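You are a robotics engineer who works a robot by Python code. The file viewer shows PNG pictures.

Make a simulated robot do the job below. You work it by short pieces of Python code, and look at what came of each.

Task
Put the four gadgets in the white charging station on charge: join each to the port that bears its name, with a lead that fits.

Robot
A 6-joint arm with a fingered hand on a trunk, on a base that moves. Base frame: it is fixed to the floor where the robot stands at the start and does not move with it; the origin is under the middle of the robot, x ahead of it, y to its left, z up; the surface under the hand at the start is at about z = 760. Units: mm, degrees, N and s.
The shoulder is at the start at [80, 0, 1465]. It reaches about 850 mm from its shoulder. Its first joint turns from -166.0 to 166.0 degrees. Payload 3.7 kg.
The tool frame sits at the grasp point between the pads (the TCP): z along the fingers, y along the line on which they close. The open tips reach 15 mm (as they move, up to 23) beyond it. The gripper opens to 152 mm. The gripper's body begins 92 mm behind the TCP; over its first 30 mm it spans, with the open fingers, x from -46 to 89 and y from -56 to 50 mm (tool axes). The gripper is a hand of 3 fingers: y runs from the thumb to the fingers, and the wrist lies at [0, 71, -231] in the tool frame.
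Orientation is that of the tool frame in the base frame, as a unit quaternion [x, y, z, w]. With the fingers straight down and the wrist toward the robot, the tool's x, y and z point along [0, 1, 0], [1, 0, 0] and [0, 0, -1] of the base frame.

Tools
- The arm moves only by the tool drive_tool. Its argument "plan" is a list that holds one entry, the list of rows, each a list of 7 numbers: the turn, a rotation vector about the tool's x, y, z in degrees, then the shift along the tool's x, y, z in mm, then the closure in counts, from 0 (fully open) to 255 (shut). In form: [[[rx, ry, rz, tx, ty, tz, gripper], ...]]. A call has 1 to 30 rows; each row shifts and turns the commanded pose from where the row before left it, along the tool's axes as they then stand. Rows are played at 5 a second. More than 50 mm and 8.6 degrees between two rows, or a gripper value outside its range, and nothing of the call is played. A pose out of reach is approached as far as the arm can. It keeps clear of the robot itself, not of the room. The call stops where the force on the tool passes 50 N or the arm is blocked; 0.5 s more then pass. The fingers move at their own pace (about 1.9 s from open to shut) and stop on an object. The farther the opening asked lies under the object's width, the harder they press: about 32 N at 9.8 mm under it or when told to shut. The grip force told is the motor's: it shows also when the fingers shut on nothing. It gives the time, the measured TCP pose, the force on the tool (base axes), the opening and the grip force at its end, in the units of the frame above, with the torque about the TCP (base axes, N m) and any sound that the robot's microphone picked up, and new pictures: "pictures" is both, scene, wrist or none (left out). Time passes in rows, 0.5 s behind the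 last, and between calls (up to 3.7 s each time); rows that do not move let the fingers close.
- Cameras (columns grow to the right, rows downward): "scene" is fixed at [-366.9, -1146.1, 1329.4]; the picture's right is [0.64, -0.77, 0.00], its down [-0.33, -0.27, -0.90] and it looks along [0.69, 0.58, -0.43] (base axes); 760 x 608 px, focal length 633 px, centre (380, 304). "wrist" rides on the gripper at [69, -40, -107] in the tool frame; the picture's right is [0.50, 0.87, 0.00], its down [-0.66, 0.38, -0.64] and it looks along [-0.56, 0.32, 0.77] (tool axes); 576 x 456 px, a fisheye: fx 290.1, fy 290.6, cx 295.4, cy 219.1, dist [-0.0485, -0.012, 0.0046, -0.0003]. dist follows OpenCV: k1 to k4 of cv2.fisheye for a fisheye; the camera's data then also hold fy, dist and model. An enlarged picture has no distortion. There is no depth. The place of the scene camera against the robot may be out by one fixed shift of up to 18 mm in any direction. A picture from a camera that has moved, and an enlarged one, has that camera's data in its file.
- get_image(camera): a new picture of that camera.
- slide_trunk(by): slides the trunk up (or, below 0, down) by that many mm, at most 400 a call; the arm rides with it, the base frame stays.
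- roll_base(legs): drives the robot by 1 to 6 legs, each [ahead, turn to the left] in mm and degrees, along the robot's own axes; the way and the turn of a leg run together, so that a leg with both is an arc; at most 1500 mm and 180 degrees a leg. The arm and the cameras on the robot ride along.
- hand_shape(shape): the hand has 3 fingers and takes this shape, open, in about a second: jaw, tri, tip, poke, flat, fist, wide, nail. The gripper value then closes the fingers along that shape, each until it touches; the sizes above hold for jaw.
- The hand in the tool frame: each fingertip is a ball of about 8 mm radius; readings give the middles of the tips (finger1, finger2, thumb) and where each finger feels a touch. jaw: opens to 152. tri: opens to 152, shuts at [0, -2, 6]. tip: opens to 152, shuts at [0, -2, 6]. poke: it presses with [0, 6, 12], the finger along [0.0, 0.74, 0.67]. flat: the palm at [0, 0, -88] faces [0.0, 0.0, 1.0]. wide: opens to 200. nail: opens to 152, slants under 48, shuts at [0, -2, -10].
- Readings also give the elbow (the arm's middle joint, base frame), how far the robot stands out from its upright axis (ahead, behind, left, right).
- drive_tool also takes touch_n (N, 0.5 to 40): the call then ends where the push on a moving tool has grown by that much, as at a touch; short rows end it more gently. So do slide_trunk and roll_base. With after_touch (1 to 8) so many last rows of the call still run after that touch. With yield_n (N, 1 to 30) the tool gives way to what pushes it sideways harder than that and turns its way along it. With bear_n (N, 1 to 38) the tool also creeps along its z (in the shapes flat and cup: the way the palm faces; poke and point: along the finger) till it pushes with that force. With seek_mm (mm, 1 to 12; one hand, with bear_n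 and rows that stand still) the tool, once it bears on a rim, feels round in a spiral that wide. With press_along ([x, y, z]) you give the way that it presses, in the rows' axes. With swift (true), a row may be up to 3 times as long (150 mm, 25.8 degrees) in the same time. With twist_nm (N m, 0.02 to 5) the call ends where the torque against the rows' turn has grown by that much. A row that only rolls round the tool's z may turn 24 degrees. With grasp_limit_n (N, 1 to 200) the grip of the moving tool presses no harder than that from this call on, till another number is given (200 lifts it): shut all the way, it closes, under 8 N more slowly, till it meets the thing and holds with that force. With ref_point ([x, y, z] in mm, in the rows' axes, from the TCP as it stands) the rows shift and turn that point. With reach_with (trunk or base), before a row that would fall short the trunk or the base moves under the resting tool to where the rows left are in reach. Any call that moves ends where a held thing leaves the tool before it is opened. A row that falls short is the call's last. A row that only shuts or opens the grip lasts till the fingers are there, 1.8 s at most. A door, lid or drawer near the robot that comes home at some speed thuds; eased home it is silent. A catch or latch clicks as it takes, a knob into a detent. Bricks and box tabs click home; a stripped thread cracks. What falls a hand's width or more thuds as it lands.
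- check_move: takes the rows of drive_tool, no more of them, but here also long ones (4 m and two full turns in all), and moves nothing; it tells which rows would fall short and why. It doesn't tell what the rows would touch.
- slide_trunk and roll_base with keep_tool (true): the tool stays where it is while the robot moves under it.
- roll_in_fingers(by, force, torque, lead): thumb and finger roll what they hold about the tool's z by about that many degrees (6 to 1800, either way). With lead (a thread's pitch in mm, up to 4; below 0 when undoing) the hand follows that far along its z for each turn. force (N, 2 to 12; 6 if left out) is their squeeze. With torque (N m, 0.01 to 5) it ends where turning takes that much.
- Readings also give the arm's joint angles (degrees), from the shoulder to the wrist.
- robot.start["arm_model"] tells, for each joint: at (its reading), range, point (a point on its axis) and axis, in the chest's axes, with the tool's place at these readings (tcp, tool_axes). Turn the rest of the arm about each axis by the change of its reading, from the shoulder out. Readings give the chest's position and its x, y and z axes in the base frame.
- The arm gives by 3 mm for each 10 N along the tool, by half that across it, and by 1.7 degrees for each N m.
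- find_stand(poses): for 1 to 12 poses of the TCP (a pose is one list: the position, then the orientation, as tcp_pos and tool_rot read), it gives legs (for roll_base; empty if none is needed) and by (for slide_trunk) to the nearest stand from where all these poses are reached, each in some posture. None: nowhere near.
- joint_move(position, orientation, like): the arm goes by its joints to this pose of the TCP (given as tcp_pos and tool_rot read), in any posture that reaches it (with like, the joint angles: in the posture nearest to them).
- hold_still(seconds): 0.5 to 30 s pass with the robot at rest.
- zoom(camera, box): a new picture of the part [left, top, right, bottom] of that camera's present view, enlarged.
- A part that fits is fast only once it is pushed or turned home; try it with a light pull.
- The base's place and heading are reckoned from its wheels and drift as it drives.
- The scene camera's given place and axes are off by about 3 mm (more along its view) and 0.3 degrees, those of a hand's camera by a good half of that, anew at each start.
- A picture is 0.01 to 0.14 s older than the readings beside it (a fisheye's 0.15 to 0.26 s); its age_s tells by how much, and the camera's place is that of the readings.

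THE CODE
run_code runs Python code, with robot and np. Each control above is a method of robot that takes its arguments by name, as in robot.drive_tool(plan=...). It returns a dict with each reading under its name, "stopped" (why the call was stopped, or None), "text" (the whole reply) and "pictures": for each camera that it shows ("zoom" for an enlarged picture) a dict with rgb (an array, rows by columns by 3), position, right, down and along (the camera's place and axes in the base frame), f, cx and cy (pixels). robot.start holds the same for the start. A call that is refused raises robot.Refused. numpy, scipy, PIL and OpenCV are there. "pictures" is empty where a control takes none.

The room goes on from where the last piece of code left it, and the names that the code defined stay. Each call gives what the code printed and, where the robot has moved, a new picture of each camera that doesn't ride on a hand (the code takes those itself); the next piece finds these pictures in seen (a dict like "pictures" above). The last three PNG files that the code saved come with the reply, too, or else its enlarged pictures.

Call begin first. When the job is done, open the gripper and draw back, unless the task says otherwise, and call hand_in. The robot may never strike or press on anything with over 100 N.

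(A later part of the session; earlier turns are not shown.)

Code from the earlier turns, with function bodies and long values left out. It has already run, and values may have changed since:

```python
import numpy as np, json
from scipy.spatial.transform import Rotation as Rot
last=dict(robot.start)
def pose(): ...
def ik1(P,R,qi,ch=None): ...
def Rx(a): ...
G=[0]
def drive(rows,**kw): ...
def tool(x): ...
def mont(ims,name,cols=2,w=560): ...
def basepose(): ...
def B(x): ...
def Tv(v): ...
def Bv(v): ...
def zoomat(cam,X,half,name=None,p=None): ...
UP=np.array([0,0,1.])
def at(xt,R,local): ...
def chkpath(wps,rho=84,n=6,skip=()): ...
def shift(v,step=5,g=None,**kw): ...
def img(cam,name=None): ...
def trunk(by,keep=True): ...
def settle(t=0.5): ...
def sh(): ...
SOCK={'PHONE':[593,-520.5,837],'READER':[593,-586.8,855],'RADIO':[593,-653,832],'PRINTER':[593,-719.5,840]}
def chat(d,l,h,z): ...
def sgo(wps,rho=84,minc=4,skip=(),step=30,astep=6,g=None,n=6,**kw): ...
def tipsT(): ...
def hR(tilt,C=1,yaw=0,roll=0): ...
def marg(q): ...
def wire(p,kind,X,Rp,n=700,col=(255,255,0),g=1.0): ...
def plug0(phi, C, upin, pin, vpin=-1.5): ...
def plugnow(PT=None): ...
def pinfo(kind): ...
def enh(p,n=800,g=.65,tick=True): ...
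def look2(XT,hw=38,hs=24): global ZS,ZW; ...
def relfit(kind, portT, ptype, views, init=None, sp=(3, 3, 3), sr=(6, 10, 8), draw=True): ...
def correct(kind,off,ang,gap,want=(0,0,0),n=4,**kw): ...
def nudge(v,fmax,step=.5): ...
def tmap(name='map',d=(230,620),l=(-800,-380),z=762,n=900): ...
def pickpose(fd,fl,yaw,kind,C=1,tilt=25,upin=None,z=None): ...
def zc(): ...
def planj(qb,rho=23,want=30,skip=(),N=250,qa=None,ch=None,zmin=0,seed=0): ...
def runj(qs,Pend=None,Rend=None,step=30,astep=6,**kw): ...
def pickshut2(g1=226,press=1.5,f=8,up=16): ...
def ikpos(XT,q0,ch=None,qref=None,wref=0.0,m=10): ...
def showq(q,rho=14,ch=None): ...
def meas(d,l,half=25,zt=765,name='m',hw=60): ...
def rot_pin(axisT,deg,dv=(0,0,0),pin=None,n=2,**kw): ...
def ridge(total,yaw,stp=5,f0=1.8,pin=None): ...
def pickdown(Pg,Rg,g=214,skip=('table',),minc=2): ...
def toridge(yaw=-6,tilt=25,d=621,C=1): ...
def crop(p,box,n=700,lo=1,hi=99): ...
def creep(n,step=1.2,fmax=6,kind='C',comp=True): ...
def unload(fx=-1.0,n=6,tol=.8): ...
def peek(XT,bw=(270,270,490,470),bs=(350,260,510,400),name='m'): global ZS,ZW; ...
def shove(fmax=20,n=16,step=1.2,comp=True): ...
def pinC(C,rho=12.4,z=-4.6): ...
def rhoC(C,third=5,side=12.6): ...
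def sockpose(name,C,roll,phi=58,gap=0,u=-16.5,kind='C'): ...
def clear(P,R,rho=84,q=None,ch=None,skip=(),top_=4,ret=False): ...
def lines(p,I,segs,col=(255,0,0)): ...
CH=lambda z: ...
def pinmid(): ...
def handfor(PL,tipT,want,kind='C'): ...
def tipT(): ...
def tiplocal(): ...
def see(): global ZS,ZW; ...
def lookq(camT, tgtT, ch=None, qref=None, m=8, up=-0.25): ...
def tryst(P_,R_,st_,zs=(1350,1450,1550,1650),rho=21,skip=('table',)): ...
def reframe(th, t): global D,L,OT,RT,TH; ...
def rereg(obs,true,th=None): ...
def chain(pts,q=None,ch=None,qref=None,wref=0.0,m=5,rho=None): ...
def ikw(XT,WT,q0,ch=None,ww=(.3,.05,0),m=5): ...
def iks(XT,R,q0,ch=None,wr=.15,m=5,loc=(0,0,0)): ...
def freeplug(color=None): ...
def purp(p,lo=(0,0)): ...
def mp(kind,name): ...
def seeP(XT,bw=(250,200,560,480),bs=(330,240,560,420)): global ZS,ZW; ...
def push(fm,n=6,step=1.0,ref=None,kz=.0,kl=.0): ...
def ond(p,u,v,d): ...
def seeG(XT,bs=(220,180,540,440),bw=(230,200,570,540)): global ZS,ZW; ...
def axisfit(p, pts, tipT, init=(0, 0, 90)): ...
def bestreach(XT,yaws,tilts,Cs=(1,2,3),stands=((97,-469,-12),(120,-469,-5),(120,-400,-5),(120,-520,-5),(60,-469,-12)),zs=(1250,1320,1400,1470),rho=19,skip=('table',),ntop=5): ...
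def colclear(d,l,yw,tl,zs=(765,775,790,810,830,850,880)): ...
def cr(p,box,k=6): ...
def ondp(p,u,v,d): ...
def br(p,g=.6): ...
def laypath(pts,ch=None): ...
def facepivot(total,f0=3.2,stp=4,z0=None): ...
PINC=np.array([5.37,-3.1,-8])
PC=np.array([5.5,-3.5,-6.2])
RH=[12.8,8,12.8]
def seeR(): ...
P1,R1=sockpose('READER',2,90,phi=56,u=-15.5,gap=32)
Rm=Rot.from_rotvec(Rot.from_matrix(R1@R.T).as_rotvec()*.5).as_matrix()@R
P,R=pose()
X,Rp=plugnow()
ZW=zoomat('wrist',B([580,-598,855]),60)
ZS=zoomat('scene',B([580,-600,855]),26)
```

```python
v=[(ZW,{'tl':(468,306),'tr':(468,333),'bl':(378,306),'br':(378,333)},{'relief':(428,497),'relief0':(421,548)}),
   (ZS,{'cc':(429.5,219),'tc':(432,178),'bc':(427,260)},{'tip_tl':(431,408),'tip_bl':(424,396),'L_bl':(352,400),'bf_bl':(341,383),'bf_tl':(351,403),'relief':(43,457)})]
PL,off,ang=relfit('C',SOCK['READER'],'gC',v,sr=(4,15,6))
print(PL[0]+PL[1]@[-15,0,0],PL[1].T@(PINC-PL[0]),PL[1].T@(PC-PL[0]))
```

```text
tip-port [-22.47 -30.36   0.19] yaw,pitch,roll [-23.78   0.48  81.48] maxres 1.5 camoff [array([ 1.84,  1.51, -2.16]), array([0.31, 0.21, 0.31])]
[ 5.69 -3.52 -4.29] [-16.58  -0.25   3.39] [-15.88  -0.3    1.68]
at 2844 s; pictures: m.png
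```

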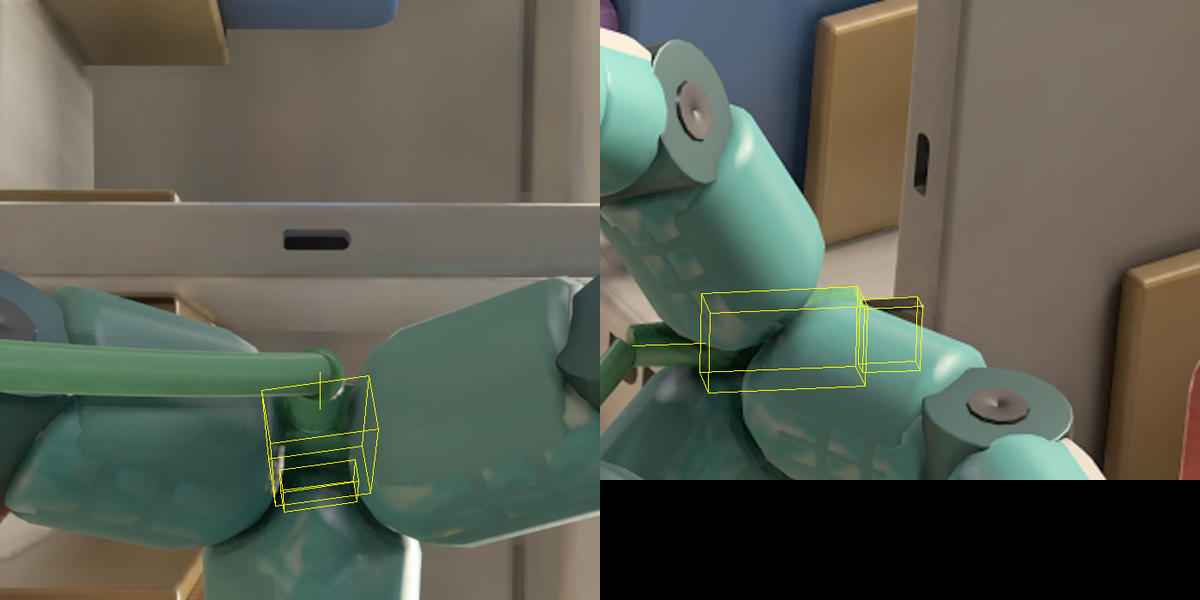

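```python
PL,off,ang=relfit('C',SOCK['READER'],'gC',v,sr=(1,15,6));PLG=PL
print(PL[1].T@(PINC-PL[0]),PL[1].T@(PC-PL[0]))
for psi in (-14,-16,-18,-20,-22):
    P_,R_=handfor(PLG,np.array(SOCK['READER'])+[1,0,0],(psi,0,90))
    q,e=ik1(P_,R_,np.array(last['joint angles']))
    print(psi,Tv(R_[:,2]),q.round(),round(e,1),clear(P_,R_,[12.8,6,12.8],q)[:2])
```

```text
tip-port [-22.42 -30.12   0.27] yaw,pitch,roll [-23.27   0.63  89.13] maxres 2.7 camoff [array([ 1.83,  1.51, -2.16]), array([0.25, 0.13, 0.38])]
[-16.55   0.19   3.43] [-15.84  -0.09   1.75]
-14 [ 0.73  0.68 -0.  ] [ 31.  27.   0.  49.  53. -98. -74.] 0.0 [(-1.5, 'gRADIO', 'f2.1.0.7'), (6.3, 'gREADER', 'f2.0.0.3')]
-16 [ 0.75  0.66 -0.  ] [ 31.  25.   0.  53.  53. -97. -72.] 0.0 [(0.5, 'gRADIO', 'f2.1.0.7'), (6.4, 'gREADER', 'f2.0.0.3')]
-18 [ 0.78  0.63 -0.  ] [ 31.  23.   0.  56.  54. -96. -69.] 0.0 [(2.4, 'gRADIO', 'f2.1.0.7'), (6.5, 'gREADER', 'f2.0.0.3')]
-20 [ 0.8  0.6 -0. ] [ 31.  21.   0.  59.  55. -95. -67.] 0.0 [(4.4, 'gRADIO', 'f2.1.0.7'), (6.6, 'gREADER', 'f2.0.0.3')]
-22 [ 0.82  0.57 -0.  ] [ 31.  20.   0.  62.  55. -94. -65.] 0.0 [(6.3, 'gRADIO', 'f2.1.0.7'), (6.7, 'gREADER', 'f2.0.0.3')]
at 2844 s; pictures: m.png
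```

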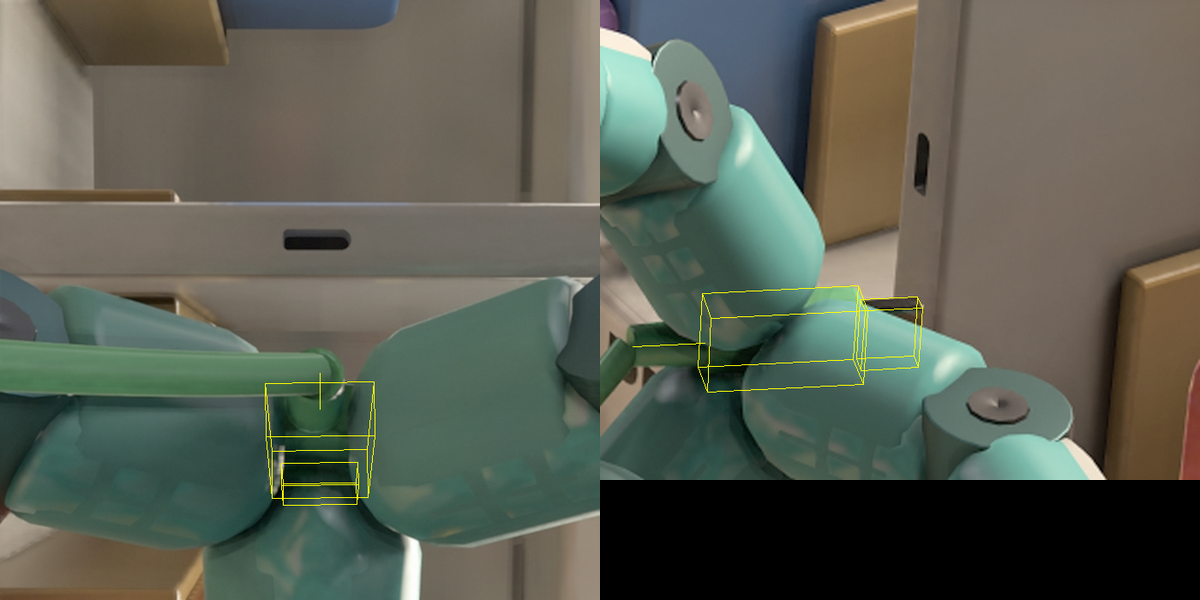

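```python
correct('C',off,ang,14,want=(-18,0,90),touch_n=3);settle()
shift([10,0,0],step=1.5,touch_n=2);settle();sh();pinfo('C')
seeG([591,-586,855])
```

```text
T [ 576.29 -582.75  855.8 ] F [-0.06  0.28 -0.01] w 6.5 gf 3.0 tips [[12.1, 7.7, -10.1], [-5.3, 2.6, -11.7], [0.5, -11.3, -10.3]] touch [[8.5, -0.2, -5.9], None, [3.9, -8.3, -6.2]]
tip [ 589.44 -586.94  855.75] yaw,pitch,roll [-18.05   0.11  90.25]
at 2850 s; pictures: scene, a.png
```

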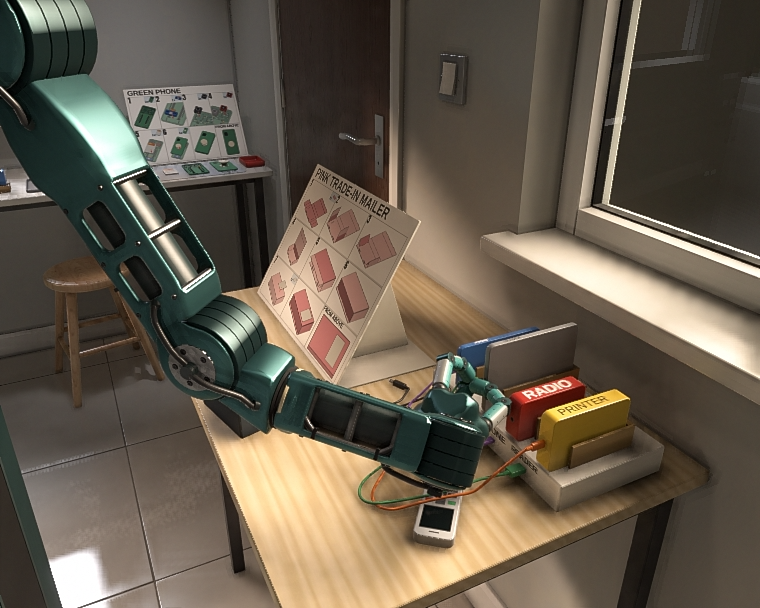

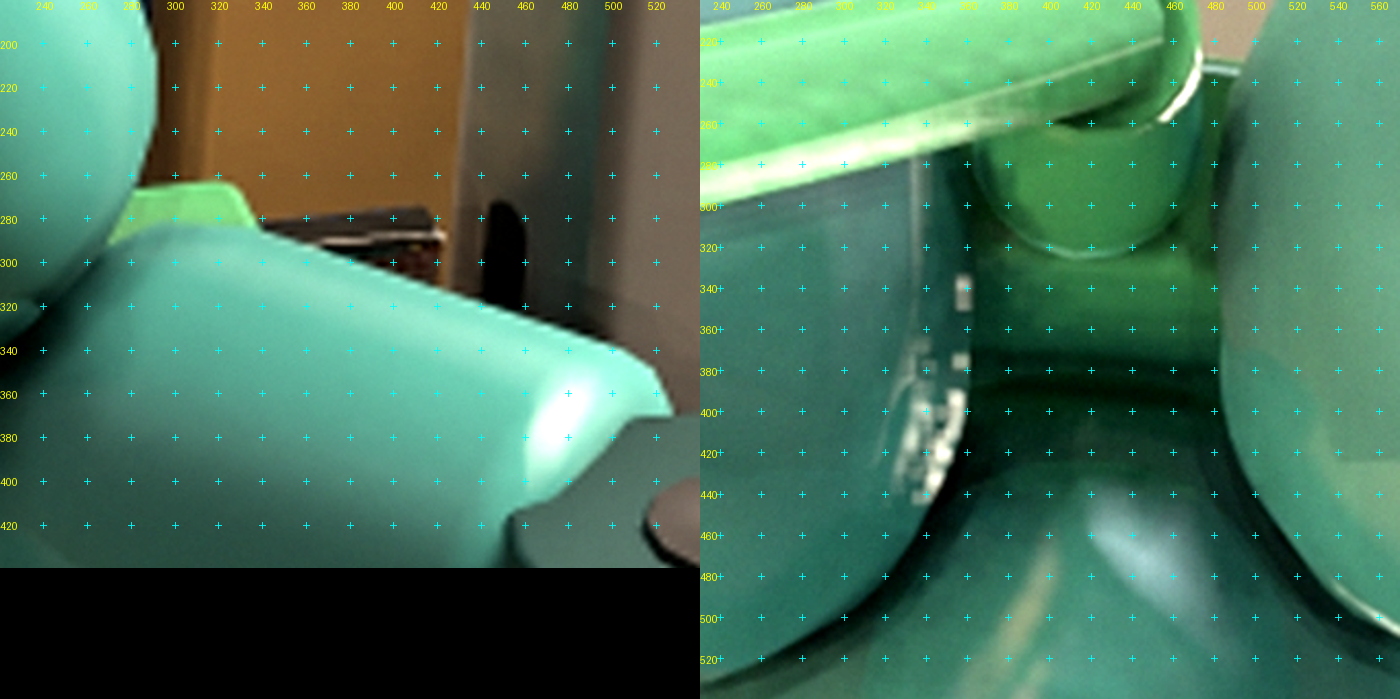

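```python
X,Rp=plugnow();P,R=pose();tp=R.T@(X+Rp@mp('C','tip')-P)
PLG=(PLG[0],PLG[1]@Rx(2.4))
rot_pin([1,0,0],-2.4,[1.8,.6,-.7],pin=tp);settle();pinfo('C')
seeG([591,-586,855]);i0=crop(ZS,(300,220,520,400),600)
creep(4,step=.9,fmax=1.5,comp=False)
seeG([591,-586,855]);mont([i0,crop(ZS,(300,220,520,400),600),crop(ZW,(230,130,570,470),600)],'a',cols=3,w=600)
```

```text
tip [ 591.26 -586.43  855.58] yaw,pitch,roll [-18.11   0.69  90.7 ]
STOP: stopped in row 3: the force on the tool changed by as much as was asked; the commanded pose now lies on the row's line, as far along as the tool got []
[ 592.67 -586.19  855.28] F [-0.53 -0.09 -0.14] w 6.5 gf 4.2 [[8.3, -0.5, -4.5], [1.2, -1.4, -7.2], [5.0, -7.8, -5.7]] None
STOP: stopped in row 3: the force on the tool changed by as much as was asked; the commanded pose now lies on the row's line, as far along as the tool got []
[ 592.56 -586.38  855.18] F [-0.63  0.12  0.14] w 6.1 gf 4.6 [[8.8, -0.5, -5.7], [0.7, -0.7, -7.5], [3.6, -6.6, -6.3]] None
STOP: stopped in row 3: the force on the tool changed by as much as was asked; the commanded pose now lies on the row's line, as far along as the tool got []
[ 592.45 -586.58  855.18] F [-0.65  0.03  0.41] w 5.8 gf 4.4 [[8.8, -0.5, -5.2], [1.9, 0.2, -6.0], [2.6, -7.1, -6.3]] None
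STOP: stopped in row 3: the force on the tool changed by as much as was asked; the commanded pose now lies on the row's line, as far along as the tool got []
[ 592.34 -586.41  855.18] F [-0.36  0.35  0.06] w 5.3 gf 4.5 [[8.8, -0.6, -4.1], [2.4, -0.6, -5.4], [2.6, -6.4, -5.9]] None
at 2858 s; pictures: scene, a.png
```

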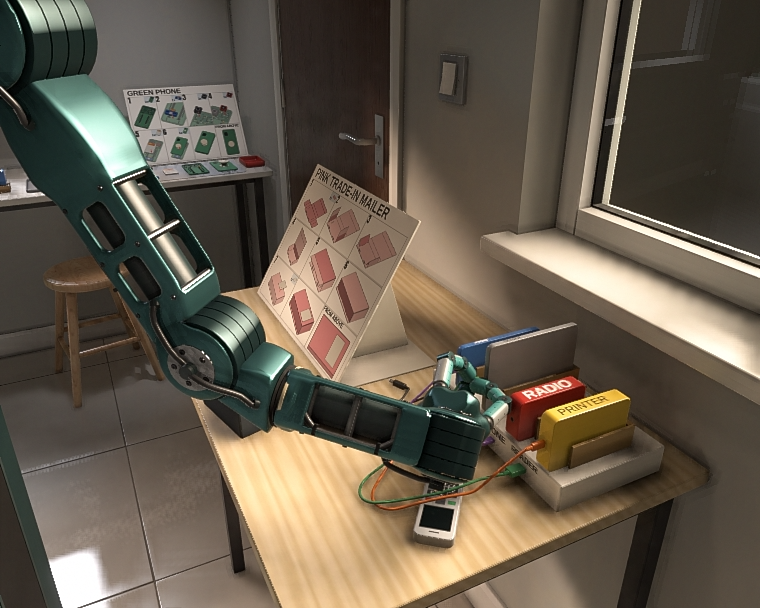

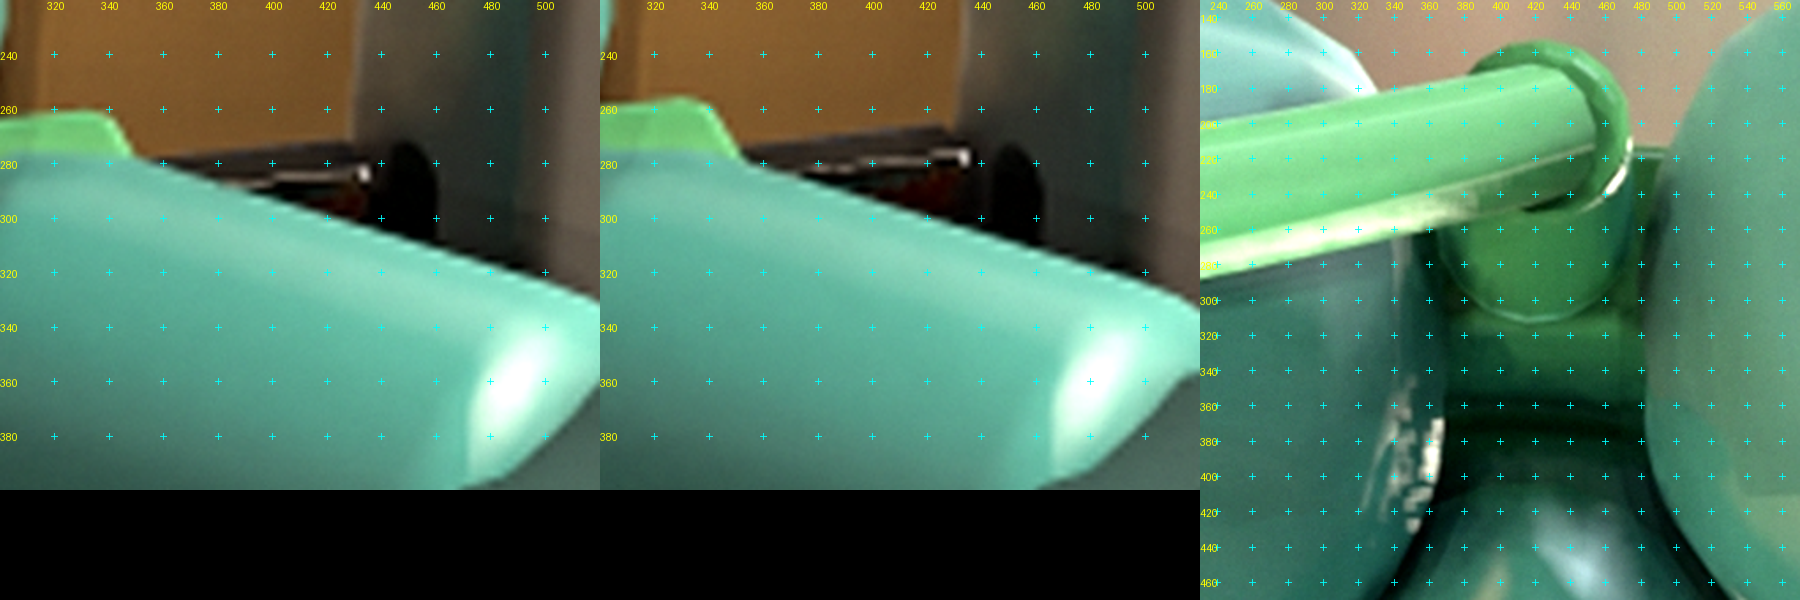

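```python
shift([-12,3,0],step=1.5,grasp_limit_n=4);settle();sh()
P,R=pose()
R0_=hR(33,2,yaw=0)
Rm=Rot.from_rotvec(Rot.from_matrix(R0_@R.T).as_rotvec()*.5).as_matrix()@R
wp=[(P+Bv([-20,0,0]),R),(at([515,-565,865],Rm,PINC),Rm),(at([490,-560,860],R0_,PINC),R0_)]
c,e=chkpath(wp,rho=RH,n=6)
P0_,R0b=pose()
for z in (1300,1380,1440):
    ch=chat(*basepose(),z);print(z,[ (ik1(*w,np.array(last['joint angles']),ch)[0].round(),round(ik1(*w,np.array(last['joint angles']),ch)[1],1)) for w in wp])
```

```text
T [ 567.47 -578.74  853.5 ] F [-0.44  0.04  0.14] w 5.9 gf 2.9 tips [[12.1, 7.7, -10.1], [-5.0, 2.8, -10.6], [0.5, -11.3, -10.3]] touch [[8.7, -0.3, -5.0], [1.4, 0.0, -4.8], [3.4, -7.5, -4.8]]
worst ((18.3, 'gRADIO', 'f2.1.0.7'), array([ 564.14, -578.74,  853.5 ])) ikerr 0.0 q [  -6.79    2.04    0.    120.23  -34.19 -105.66  -69.4 ]
1300 [(array([  33.,   16.,    0.,   68.,   53., -100.,  -68.]), np.float64(0.0)), (array([  20.,    8.,    0.,  108.,   15., -108.,  -64.]), np.float64(0.0)), (array([  -8.,    2.,    0.,  120.,  -34., -106.,  -69.]), np.float64(0.0))]
1380 [(array([ 33.,  27.,   0.,  31.,  52., -83., -89.]), np.float64(0.0)), (array([ 20.,   6.,   0.,  94.,  14., -92., -68.]), np.float64(0.0)), (array([ -8.,  -2.,   0., 106., -33., -91., -59.]), np.float64(0.0))]
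1440 [(array([ 32.,  31.,   0.,  13.,  53., -72., -98.]), np.float64(31.9)), (array([ 19.,   7.,   0.,  79.,  14., -79., -71.]), np.float64(0.0)), (array([ -8.,  -2.,   0.,  93., -33., -80., -52.]), np.float64(0.0))]
at 2861 s; pictures: scene
```

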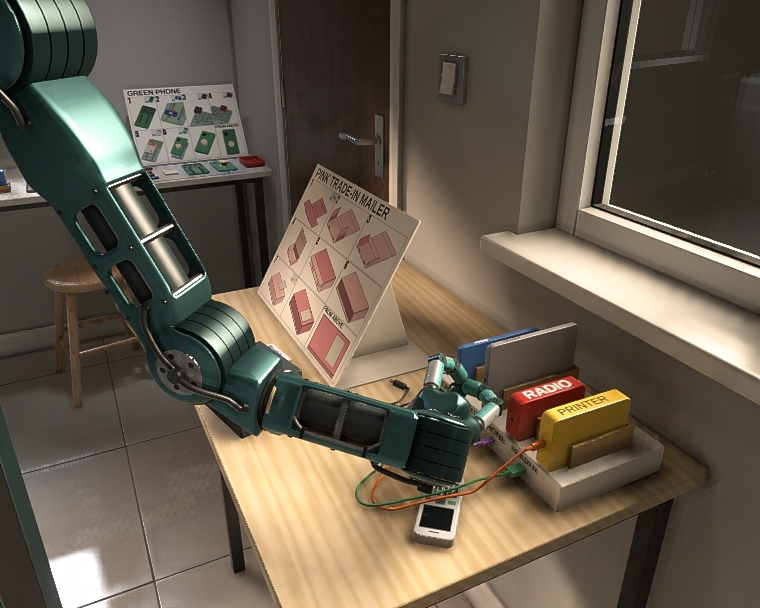

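```python
sgo(wp,rho=RH,step=8,astep=3,n=3);settle();sh()
trunk(1440-last['chest position'][2]);settle();sh()
R_=hR(24,2,yaw=35)
sgo([(at([450,-548,815],hR(28,2,yaw=18),PINC),hR(28,2,yaw=18)),(at([410,-540,785],R_,PINC),R_)],rho=RH,step=8,astep=3,n=3);settle();sh()
W=img('wrist','w');tmap('map',d=(280,600),l=(-760,-400));
```

```text
worst ((21.7, 'gRADIO', 'f2.1.0.7'), array([ 560.8 , -578.74,  853.5 ])) ikerr 0.0 q [  -6.79    2.04    0.    120.23  -34.19 -105.66  -69.4 ]
T [ 499.28 -560.21  856.4 ] F [ 0.16 -0.08  0.08] w 5.9 gf 3.2 tips [[12.1, 7.7, -10.1], [-4.9, 2.8, -11.3], [0.5, -11.3, -10.3]] touch [[9.4, -0.3, -5.3], [0.9, 0.8, -4.6], [3.6, -8.4, -5.4]]
trunk None 1436.9
T [ 498.52 -561.58  856.3 ] F [-0.3  -0.05 -0.29] w 5.9 gf 3.2 tips [[12.1, 7.7, -10.1], [-4.9, 2.8, -11.3], [0.5, -11.3, -10.3]] touch [[8.8, -0.2, -4.8], [0.8, 1.4, -4.9], [3.6, -7.6, -4.8]]
worst ((18.2, 'table', 'f3.0.0.0'), array([ 417.31, -534.88,  780.21])) ikerr 0.0 q [  0.3  -10.84   0.    88.57 -26.8  -54.   -88.47]
T [ 418.   -534.29  780.5 ] F [-0.11  0.02 -0.17] w 5.4 gf 2.9 tips [[12.1, 7.7, -10.1], [-5.0, 2.6, -10.7], [0.5, -11.3, -10.3]] touch [[8.6, 0.5, -5.3], [1.4, 0.7, -4.0], [4.2, -8.4, -3.9]]
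at 2876 s; pictures: scene, w.png, map.png
```

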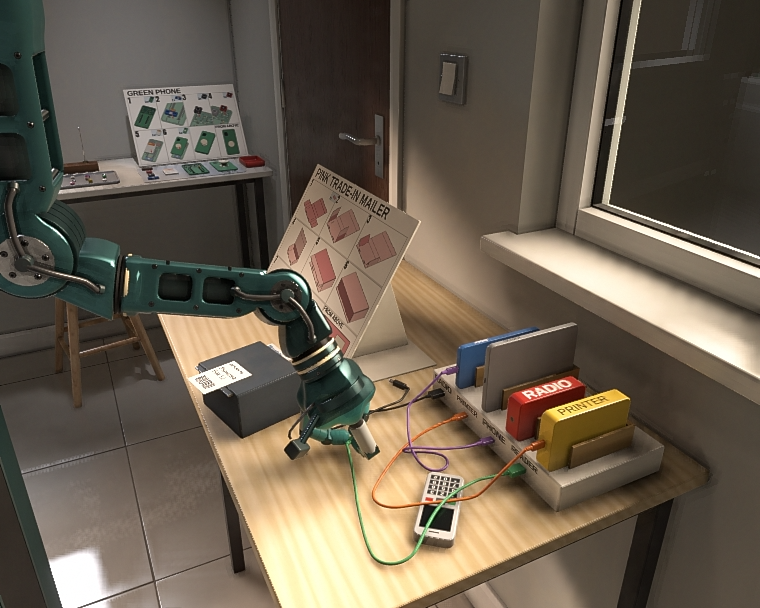

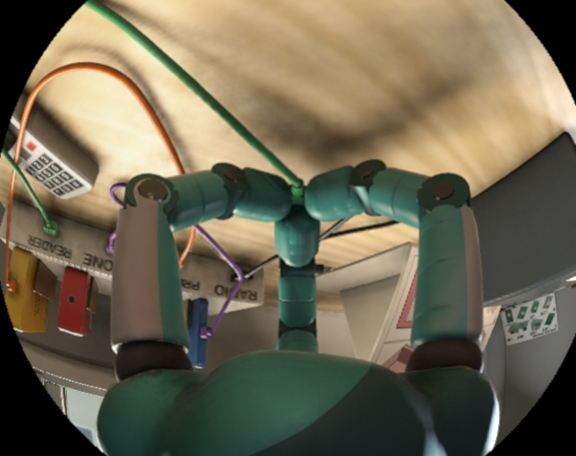

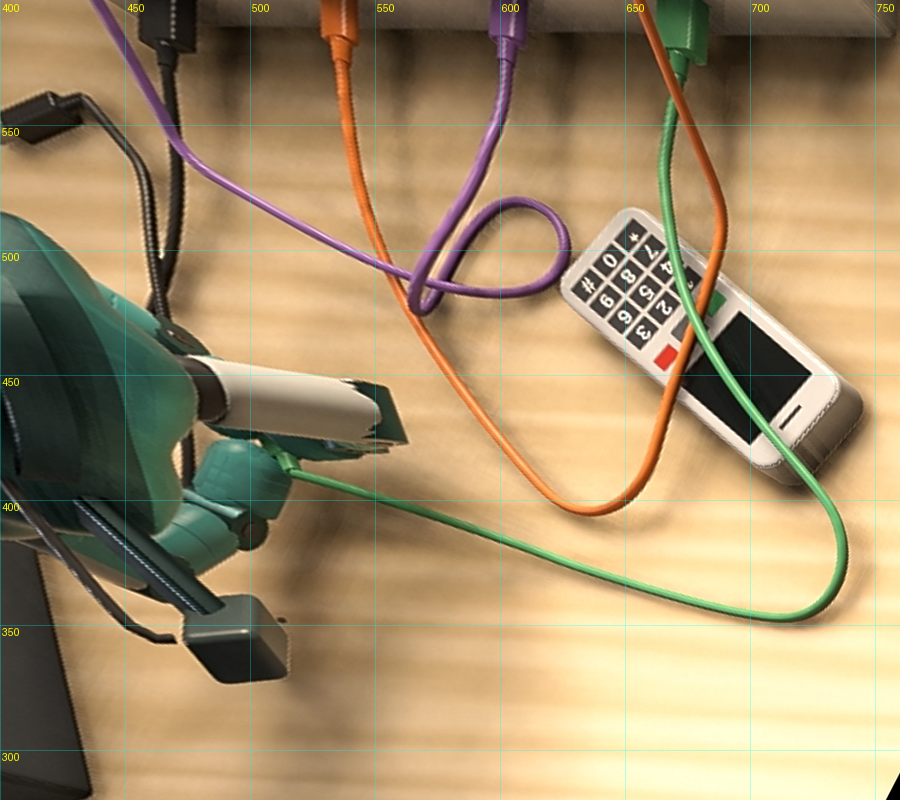

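```python
shift([0,0,-22],step=1.5,touch_n=1.5);settle();sh()
P,R=pose();up=R.T@UP
G[0]=220;drive([[0,0,0,*(up*1.0).tolist(),236],[0,0,0,*(up*1.2).tolist(),226],[0,0,0,*(up*1.2).tolist(),220],[0,0,0,0,0,0,220]]);settle();sh()
shift([0,0,28],step=5,g=216);settle()
z=meas(414,-535,half=30,zt=764,hw=70)
```

```text
STOP: stopped in row 13: the force on the tool changed by as much as was asked; the commanded pose now lies on the row's line, as far along as the tool got []
T [ 418.64 -534.7   764.8 ] F [-0.36 -0.14  0.4 ] w 5.3 gf 3.4 tips [[12.1, 7.7, -10.1], [-5.0, 2.6, -10.7], [0.5, -11.3, -10.3]] touch [[8.6, -0.1, -4.9], [0.5, 1.2, -5.3], [4.2, -8.4, -4.3]]
T [ 416.98 -533.17  768.6 ] F [ 0.14 -0.16 -0.16] w 19.5 gf 0.0 tips [[15.8, 8.7, -10.5], [-15.5, 9.5, -10.1], [0.3, -19.4, -9.2]] touch None
at 2883 s; pictures: scene, m.png
```

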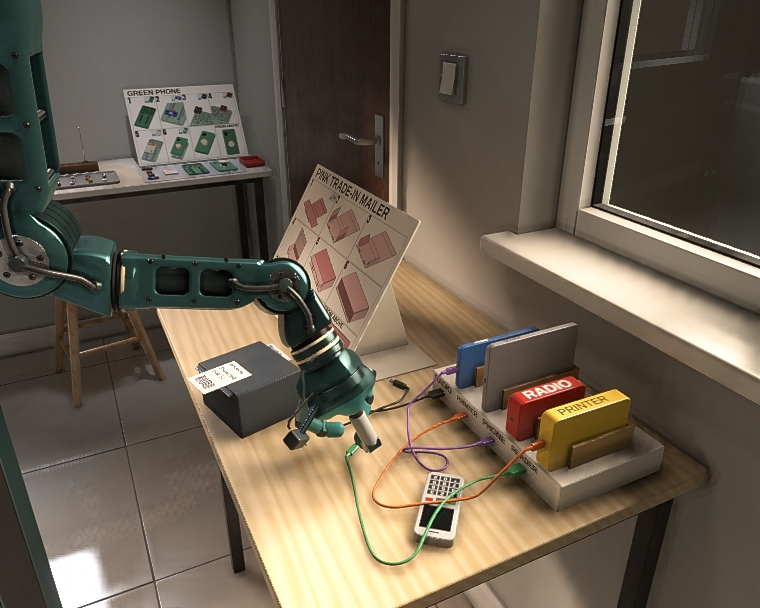

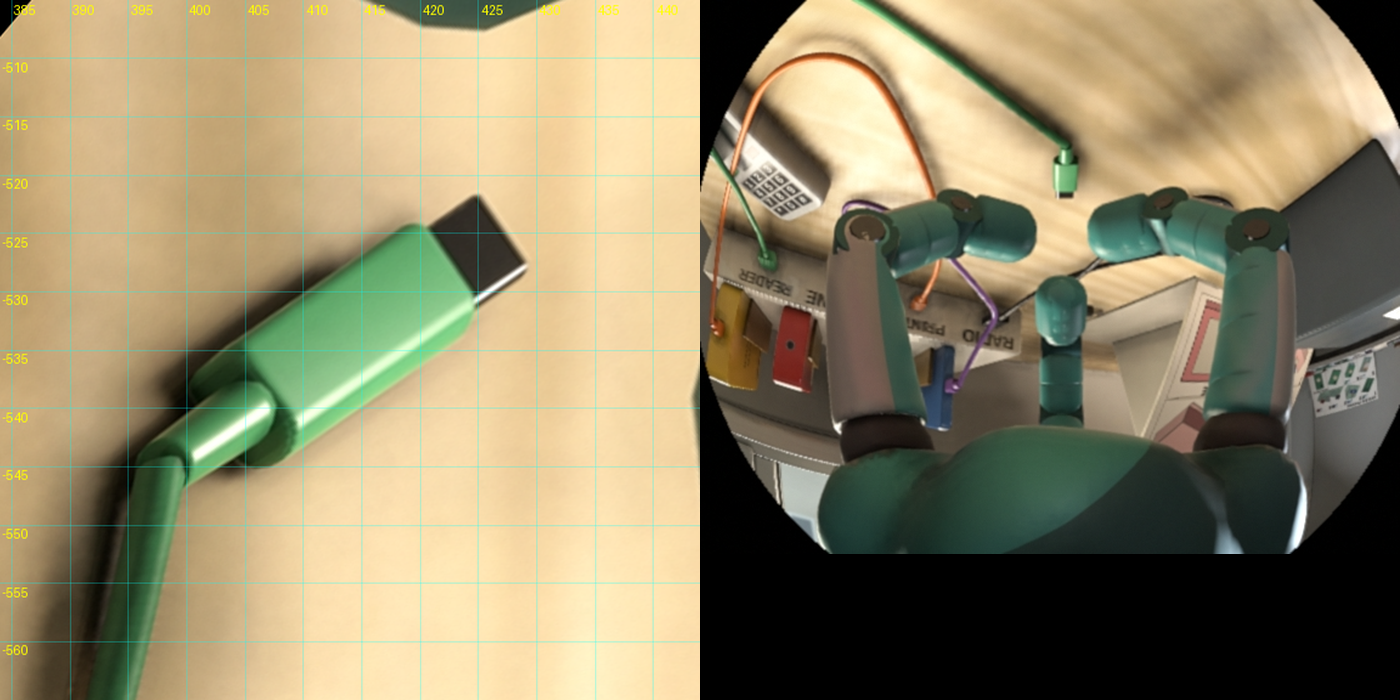

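```python
Pg,Rg=pickpose(421.6,-528.4,36,'C',2,20,-8.8)
a=pickdown(Pg,Rg,g=216);print(tipsT())
G[0]=226;drive([[0,0,0,0,0,0,226]]*3,grasp_limit_n=4)
shift([0,0,-5],step=.8,touch_n=2);settle();sh();print(tipsT(),Tv(pose()[0]-Pg))
mont([a,zoomat('wrist',tool([0,0,-5]),70)],'m',w=700)
```

```text
worst ((64.5, 'handset', 'f3.1.1.0'), array([ 420.92, -528.89,  774.5 ])) ikerr 0.0 q [ -3.89  -8.52   0.    86.   -30.29 -58.02 -86.  ]
STOP: stopped in row 8: the force on the tool changed by as much as was asked; the commanded pose now lies on the row's line, as far along as the tool got []
T [ 420.51 -529.65  763.7 ] F [0.23 0.21 0.5 ] w 23.7 gf 0.0 tips [[17.3, 9.9, -9.8], [-17.5, 10.0, -9.8], [-0.7, -19.5, -9.8]] touch [[21.4, 7.1, -1.8], None, None]
err [-0.41 -0.76  3.2 ]
[[ 400.06 -523.28  769.57]
 [ 433.23 -520.48  779.71]
 [ 421.08 -550.6   769.84]]
STOP: stopped in row 3: the held thing left the tool; the commanded pose is now the measured one []
STOP: stopped in row 3: the force on the tool changed by as much as was asked; the commanded pose now lies on the row's line, as far along as the tool got []
T [ 420.65 -529.68  763.3 ] F [0.38 0.48 0.74] w 16.7 gf 0.0 tips [[16.1, 10.0, -9.4], [-14.9, 8.4, -10.1], [-0.1, -17.2, -10.7]] touch [[20.3, 5.8, -1.7], None, [4.7, -19.5, -1.7]]
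[[ 401.42 -523.04  769.1 ]
 [ 430.96 -522.35  778.61]
 [ 420.07 -548.62  770.47]] [-0.27 -0.79  2.8 ]
at 2893 s; pictures: scene, m.png
```

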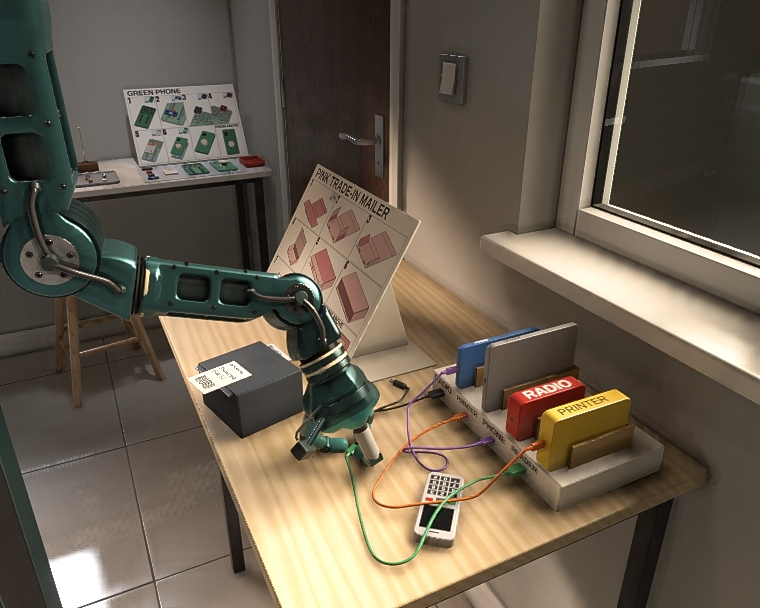

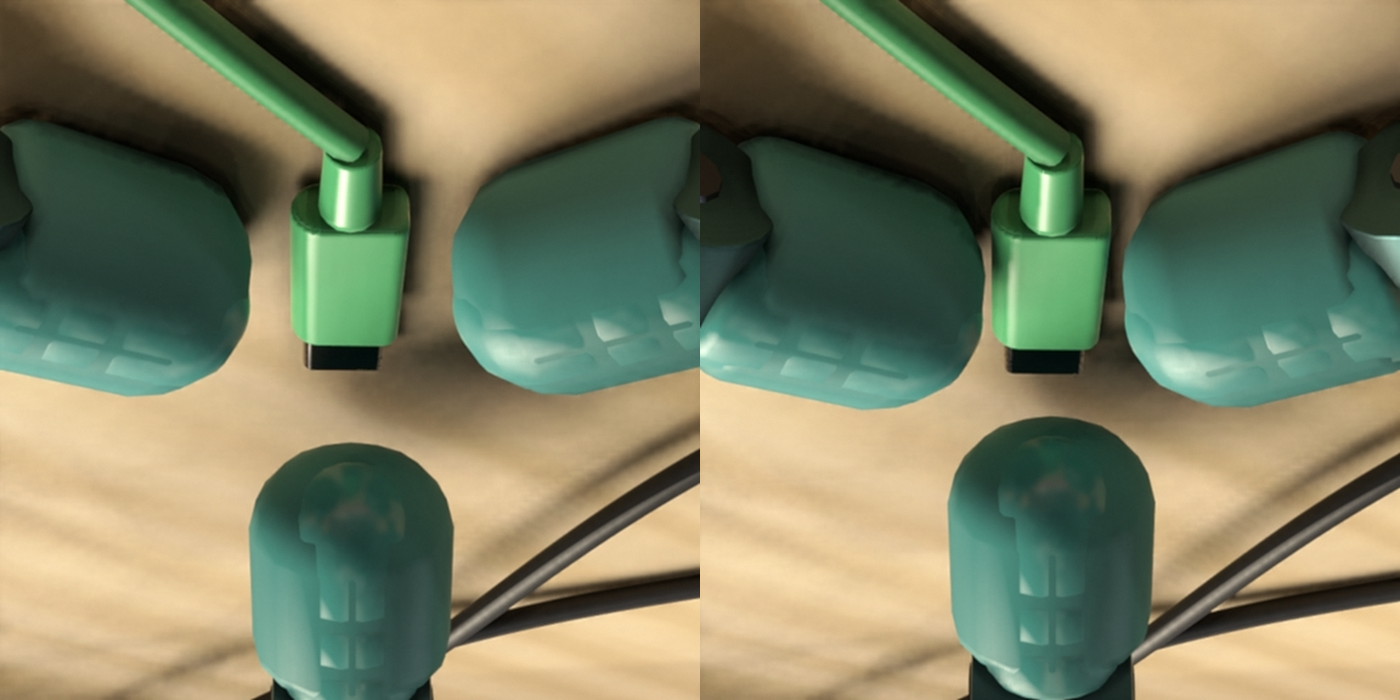

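```python
shift([0,0,-2.4],step=.8);G[0]=255;drive([[0,0,0,0,0,0,255]]*6,grasp_limit_n=4);settle();sh()
a=zoomat('wrist',tool([0,0,-5]),70)
shift([0,0,16],step=3);settle();sh()
b=zoomat('wrist',tool([0,0,-5]),70)
mont([a,b,zoomat('scene',tool(PINC),26)],'m',cols=3,w=560)
```

```text
T [ 420.99 -528.59  761.6 ] F [-0.21 -0.53  2.8 ] w 9.5 gf 3.9 tips [[11.5, 7.0, -10.4], [-7.0, 3.9, -11.7], [0.4, -13.9, -10.7]] touch [[11.6, 0.5, -4.5], [-0.6, 3.9, -4.0], [5.6, -12.1, -5.1]]
T [ 421.22 -528.92  775.9 ] F [0.08 0.2  0.42] w 8.2 gf 3.0 tips [[11.5, 7.0, -10.4], [-7.0, 3.9, -10.7], [-0.1, -12.9, -10.5]] touch [[8.9, -0.9, -4.3], [0.6, 3.3, -3.6], [4.2, -8.5, -6.4]]
at 2898 s; pictures: scene, m.png
```

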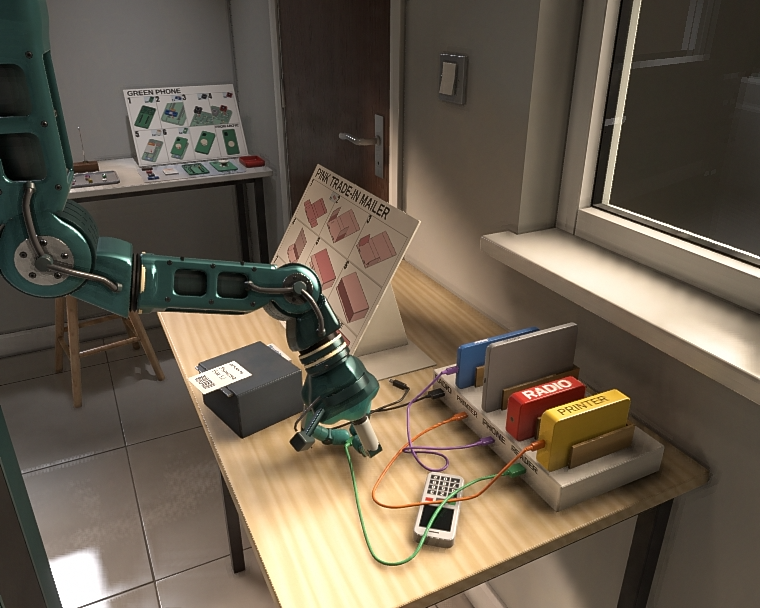

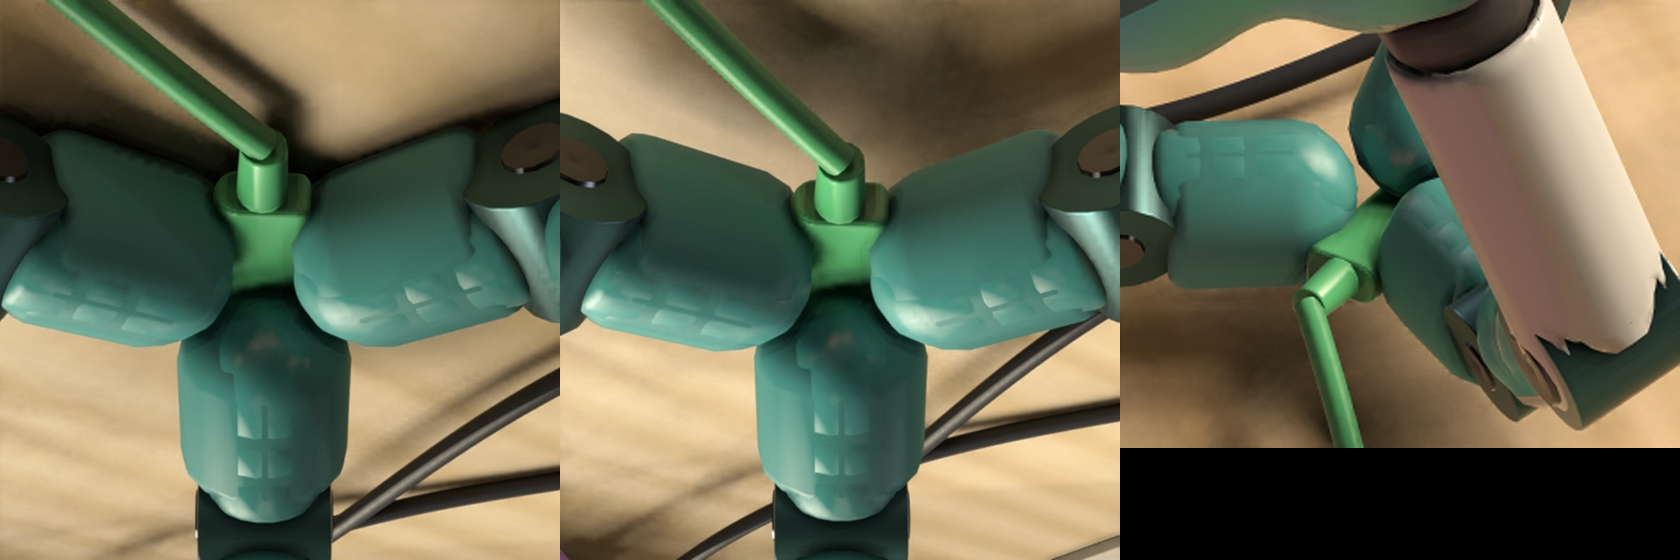

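```python
shift([0,0,20],step=4)
R_=hR(25,2,yaw=-6)
sgo([(at([455,-530,850],hR(23,2,yaw=15),PINC),hR(23,2,yaw=15)),(at([500,-521,890],R_,PINC),R_)],rho=RH,step=10,astep=3,n=3);settle();sh()
toridge(C=2,d=620,yaw=-3,tilt=22)
mont([seeR(),zoomat('wrist',tool([0,0,-5]),70)],'m',w=700)
```

```text
worst ((51.0, 'table', 'f1.0.0.0'), array([ 435.56, -528.28,  812.49])) ikerr 0.0 q [ -15.23    5.94    0.     93.2   -34.38 -100.9   -49.17]
T [ 508.92 -522.16  884.1 ] F [ 0.15  0.05 -0.15] w 8.5 gf 3.2 tips [[11.5, 7.0, -10.4], [-7.0, 3.9, -10.7], [-0.1, -12.9, -10.5]] touch [[8.8, -0.5, -3.8], [0.0, 4.3, -2.2], [5.1, -8.1, -6.2]]
worst ((7.2, 'gREADER', 'f3.1.1.0'), array([ 628.73, -521.26,  885.91])) ikerr 0.0 q [-13.94  30.21   0.    57.01 -33.61 -91.09 -47.7 ]
STOP: stopped in row 10: the force on the tool changed by as much as was asked; the commanded pose now lies on the row's line, as far along as the tool got []
T [ 628.44 -520.21  875.6 ] F [-0.38  0.06  0.11] w 8.4 gf 2.9 tips [[11.5, 7.0, -10.4], [-7.0, 3.9, -10.7], [-0.1, -12.9, -10.5]] touch [[9.1, 0.3, -5.4], [0.4, 3.3, -3.6], [4.8, -7.5, -6.0]]
pinch [ 619.7  -519.72  880.68]
at 2913 s; pictures: scene, m.png
```

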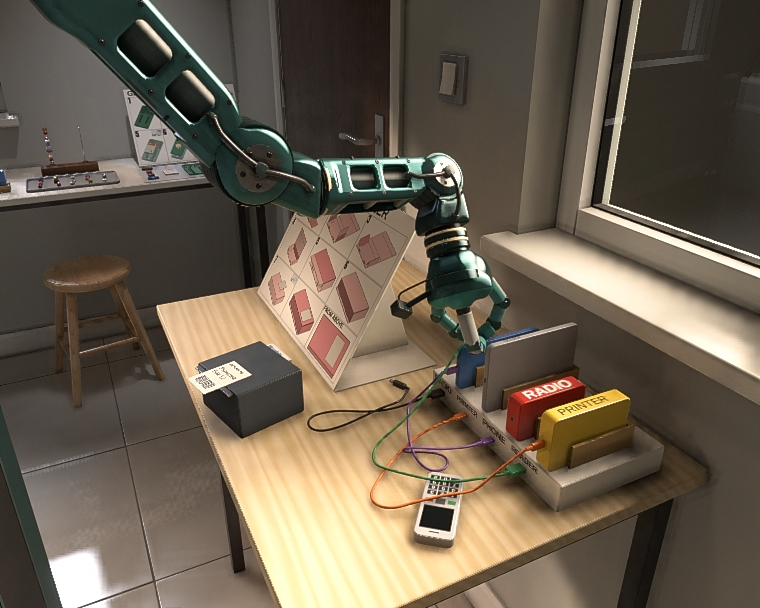

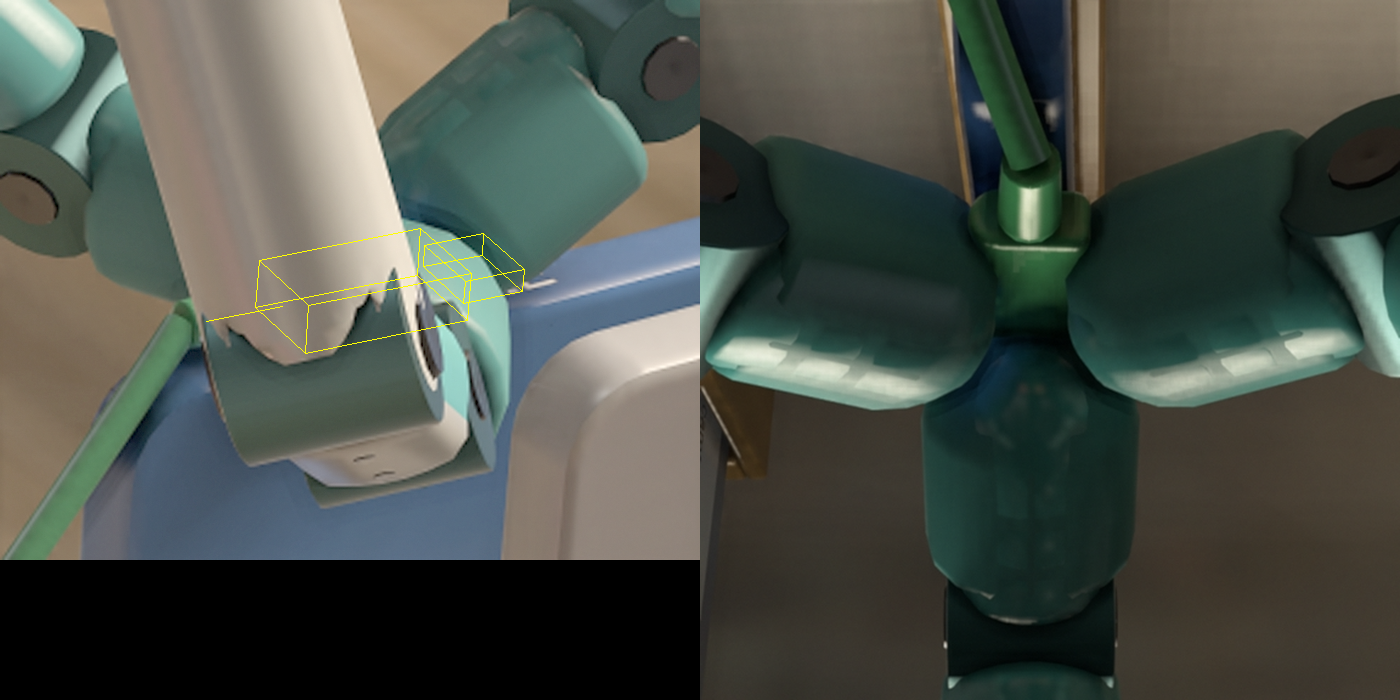

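```python
nudge([0,-1,0.2],3);nudge([0,0,-1.4],5)
drive([[0,0,0,0,0,0,255]]*2,grasp_limit_n=1);settle();sh()
nudge([0,0,-1.0],5)
ridge(20,-3,f0=4)
mont([seeR(),zoomat('wrist',tool([0,0,-5]),70)],'m',w=700)
```

```text
[ 627.9  -521.19  875.3 ] F [ 0.07 -0.34 -0.13] w 8.4 gf 3.1 [array([ 620.11, -516.17,  876.67]), array([ 628.9 , -518.97,  878.13]), array([ 618.09, -525.34,  877.9 ])] None [] []
[ 626.94 -522.09  875.1 ] F [-0.12 -0.04  2.74] w 8.3 gf 4.1 [array([ 617.63, -516.77,  876.6 ]), array([ 628.18, -520.16,  879.65]), array([ 617.1 , -525.38,  877.67])] None [] []
T [ 626.8  -522.06  874.8 ] F [ 0.13 -0.13  2.31] w 9.1 gf 1.4 tips [[11.8, 6.9, -10.1], [-6.7, 3.8, -10.4], [0.2, -13.5, -10.6]] touch [[9.2, -0.1, -6.9], [-1.2, 2.1, -3.9], [3.9, -9.1, -7.5]]
[ 626.74 -521.98  874.8 ] F [ 0.44 -0.01  2.27] w 9.1 gf 0.8 [array([ 616.96, -516.91,  877.62]), array([ 626.86, -521.28,  879.36]), array([ 616.31, -526.94,  878.47])] None [] []
27 [ 617.22 -521.1   879.27] F [ 0.93 -0.08  2.35] 9.1 1.4 [[9.3, 0.1, -5.6], None, [3.6, -8.8, -7.8]]
32 [ 617.13 -520.54  877.98] F [-0.25  0.08  2.59] 9.6 1.2 [[8.8, 0.1, -7.2], None, [4.2, -8.5, -9.1]]
37 [ 617.13 -520.59  877.49] F [-0.13 -0.33  4.51] 9.6 1.5 [[8.2, -1.0, -6.6], None, [3.9, -9.3, -8.3]]
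42 [ 617.54 -520.93  877.81] F [-0.31  0.16  3.28] 9.5 1.3 [[8.2, 0.1, -8.8], None, [4.5, -8.6, -9.5]]
at 2924 s; pictures: scene, m.png
```

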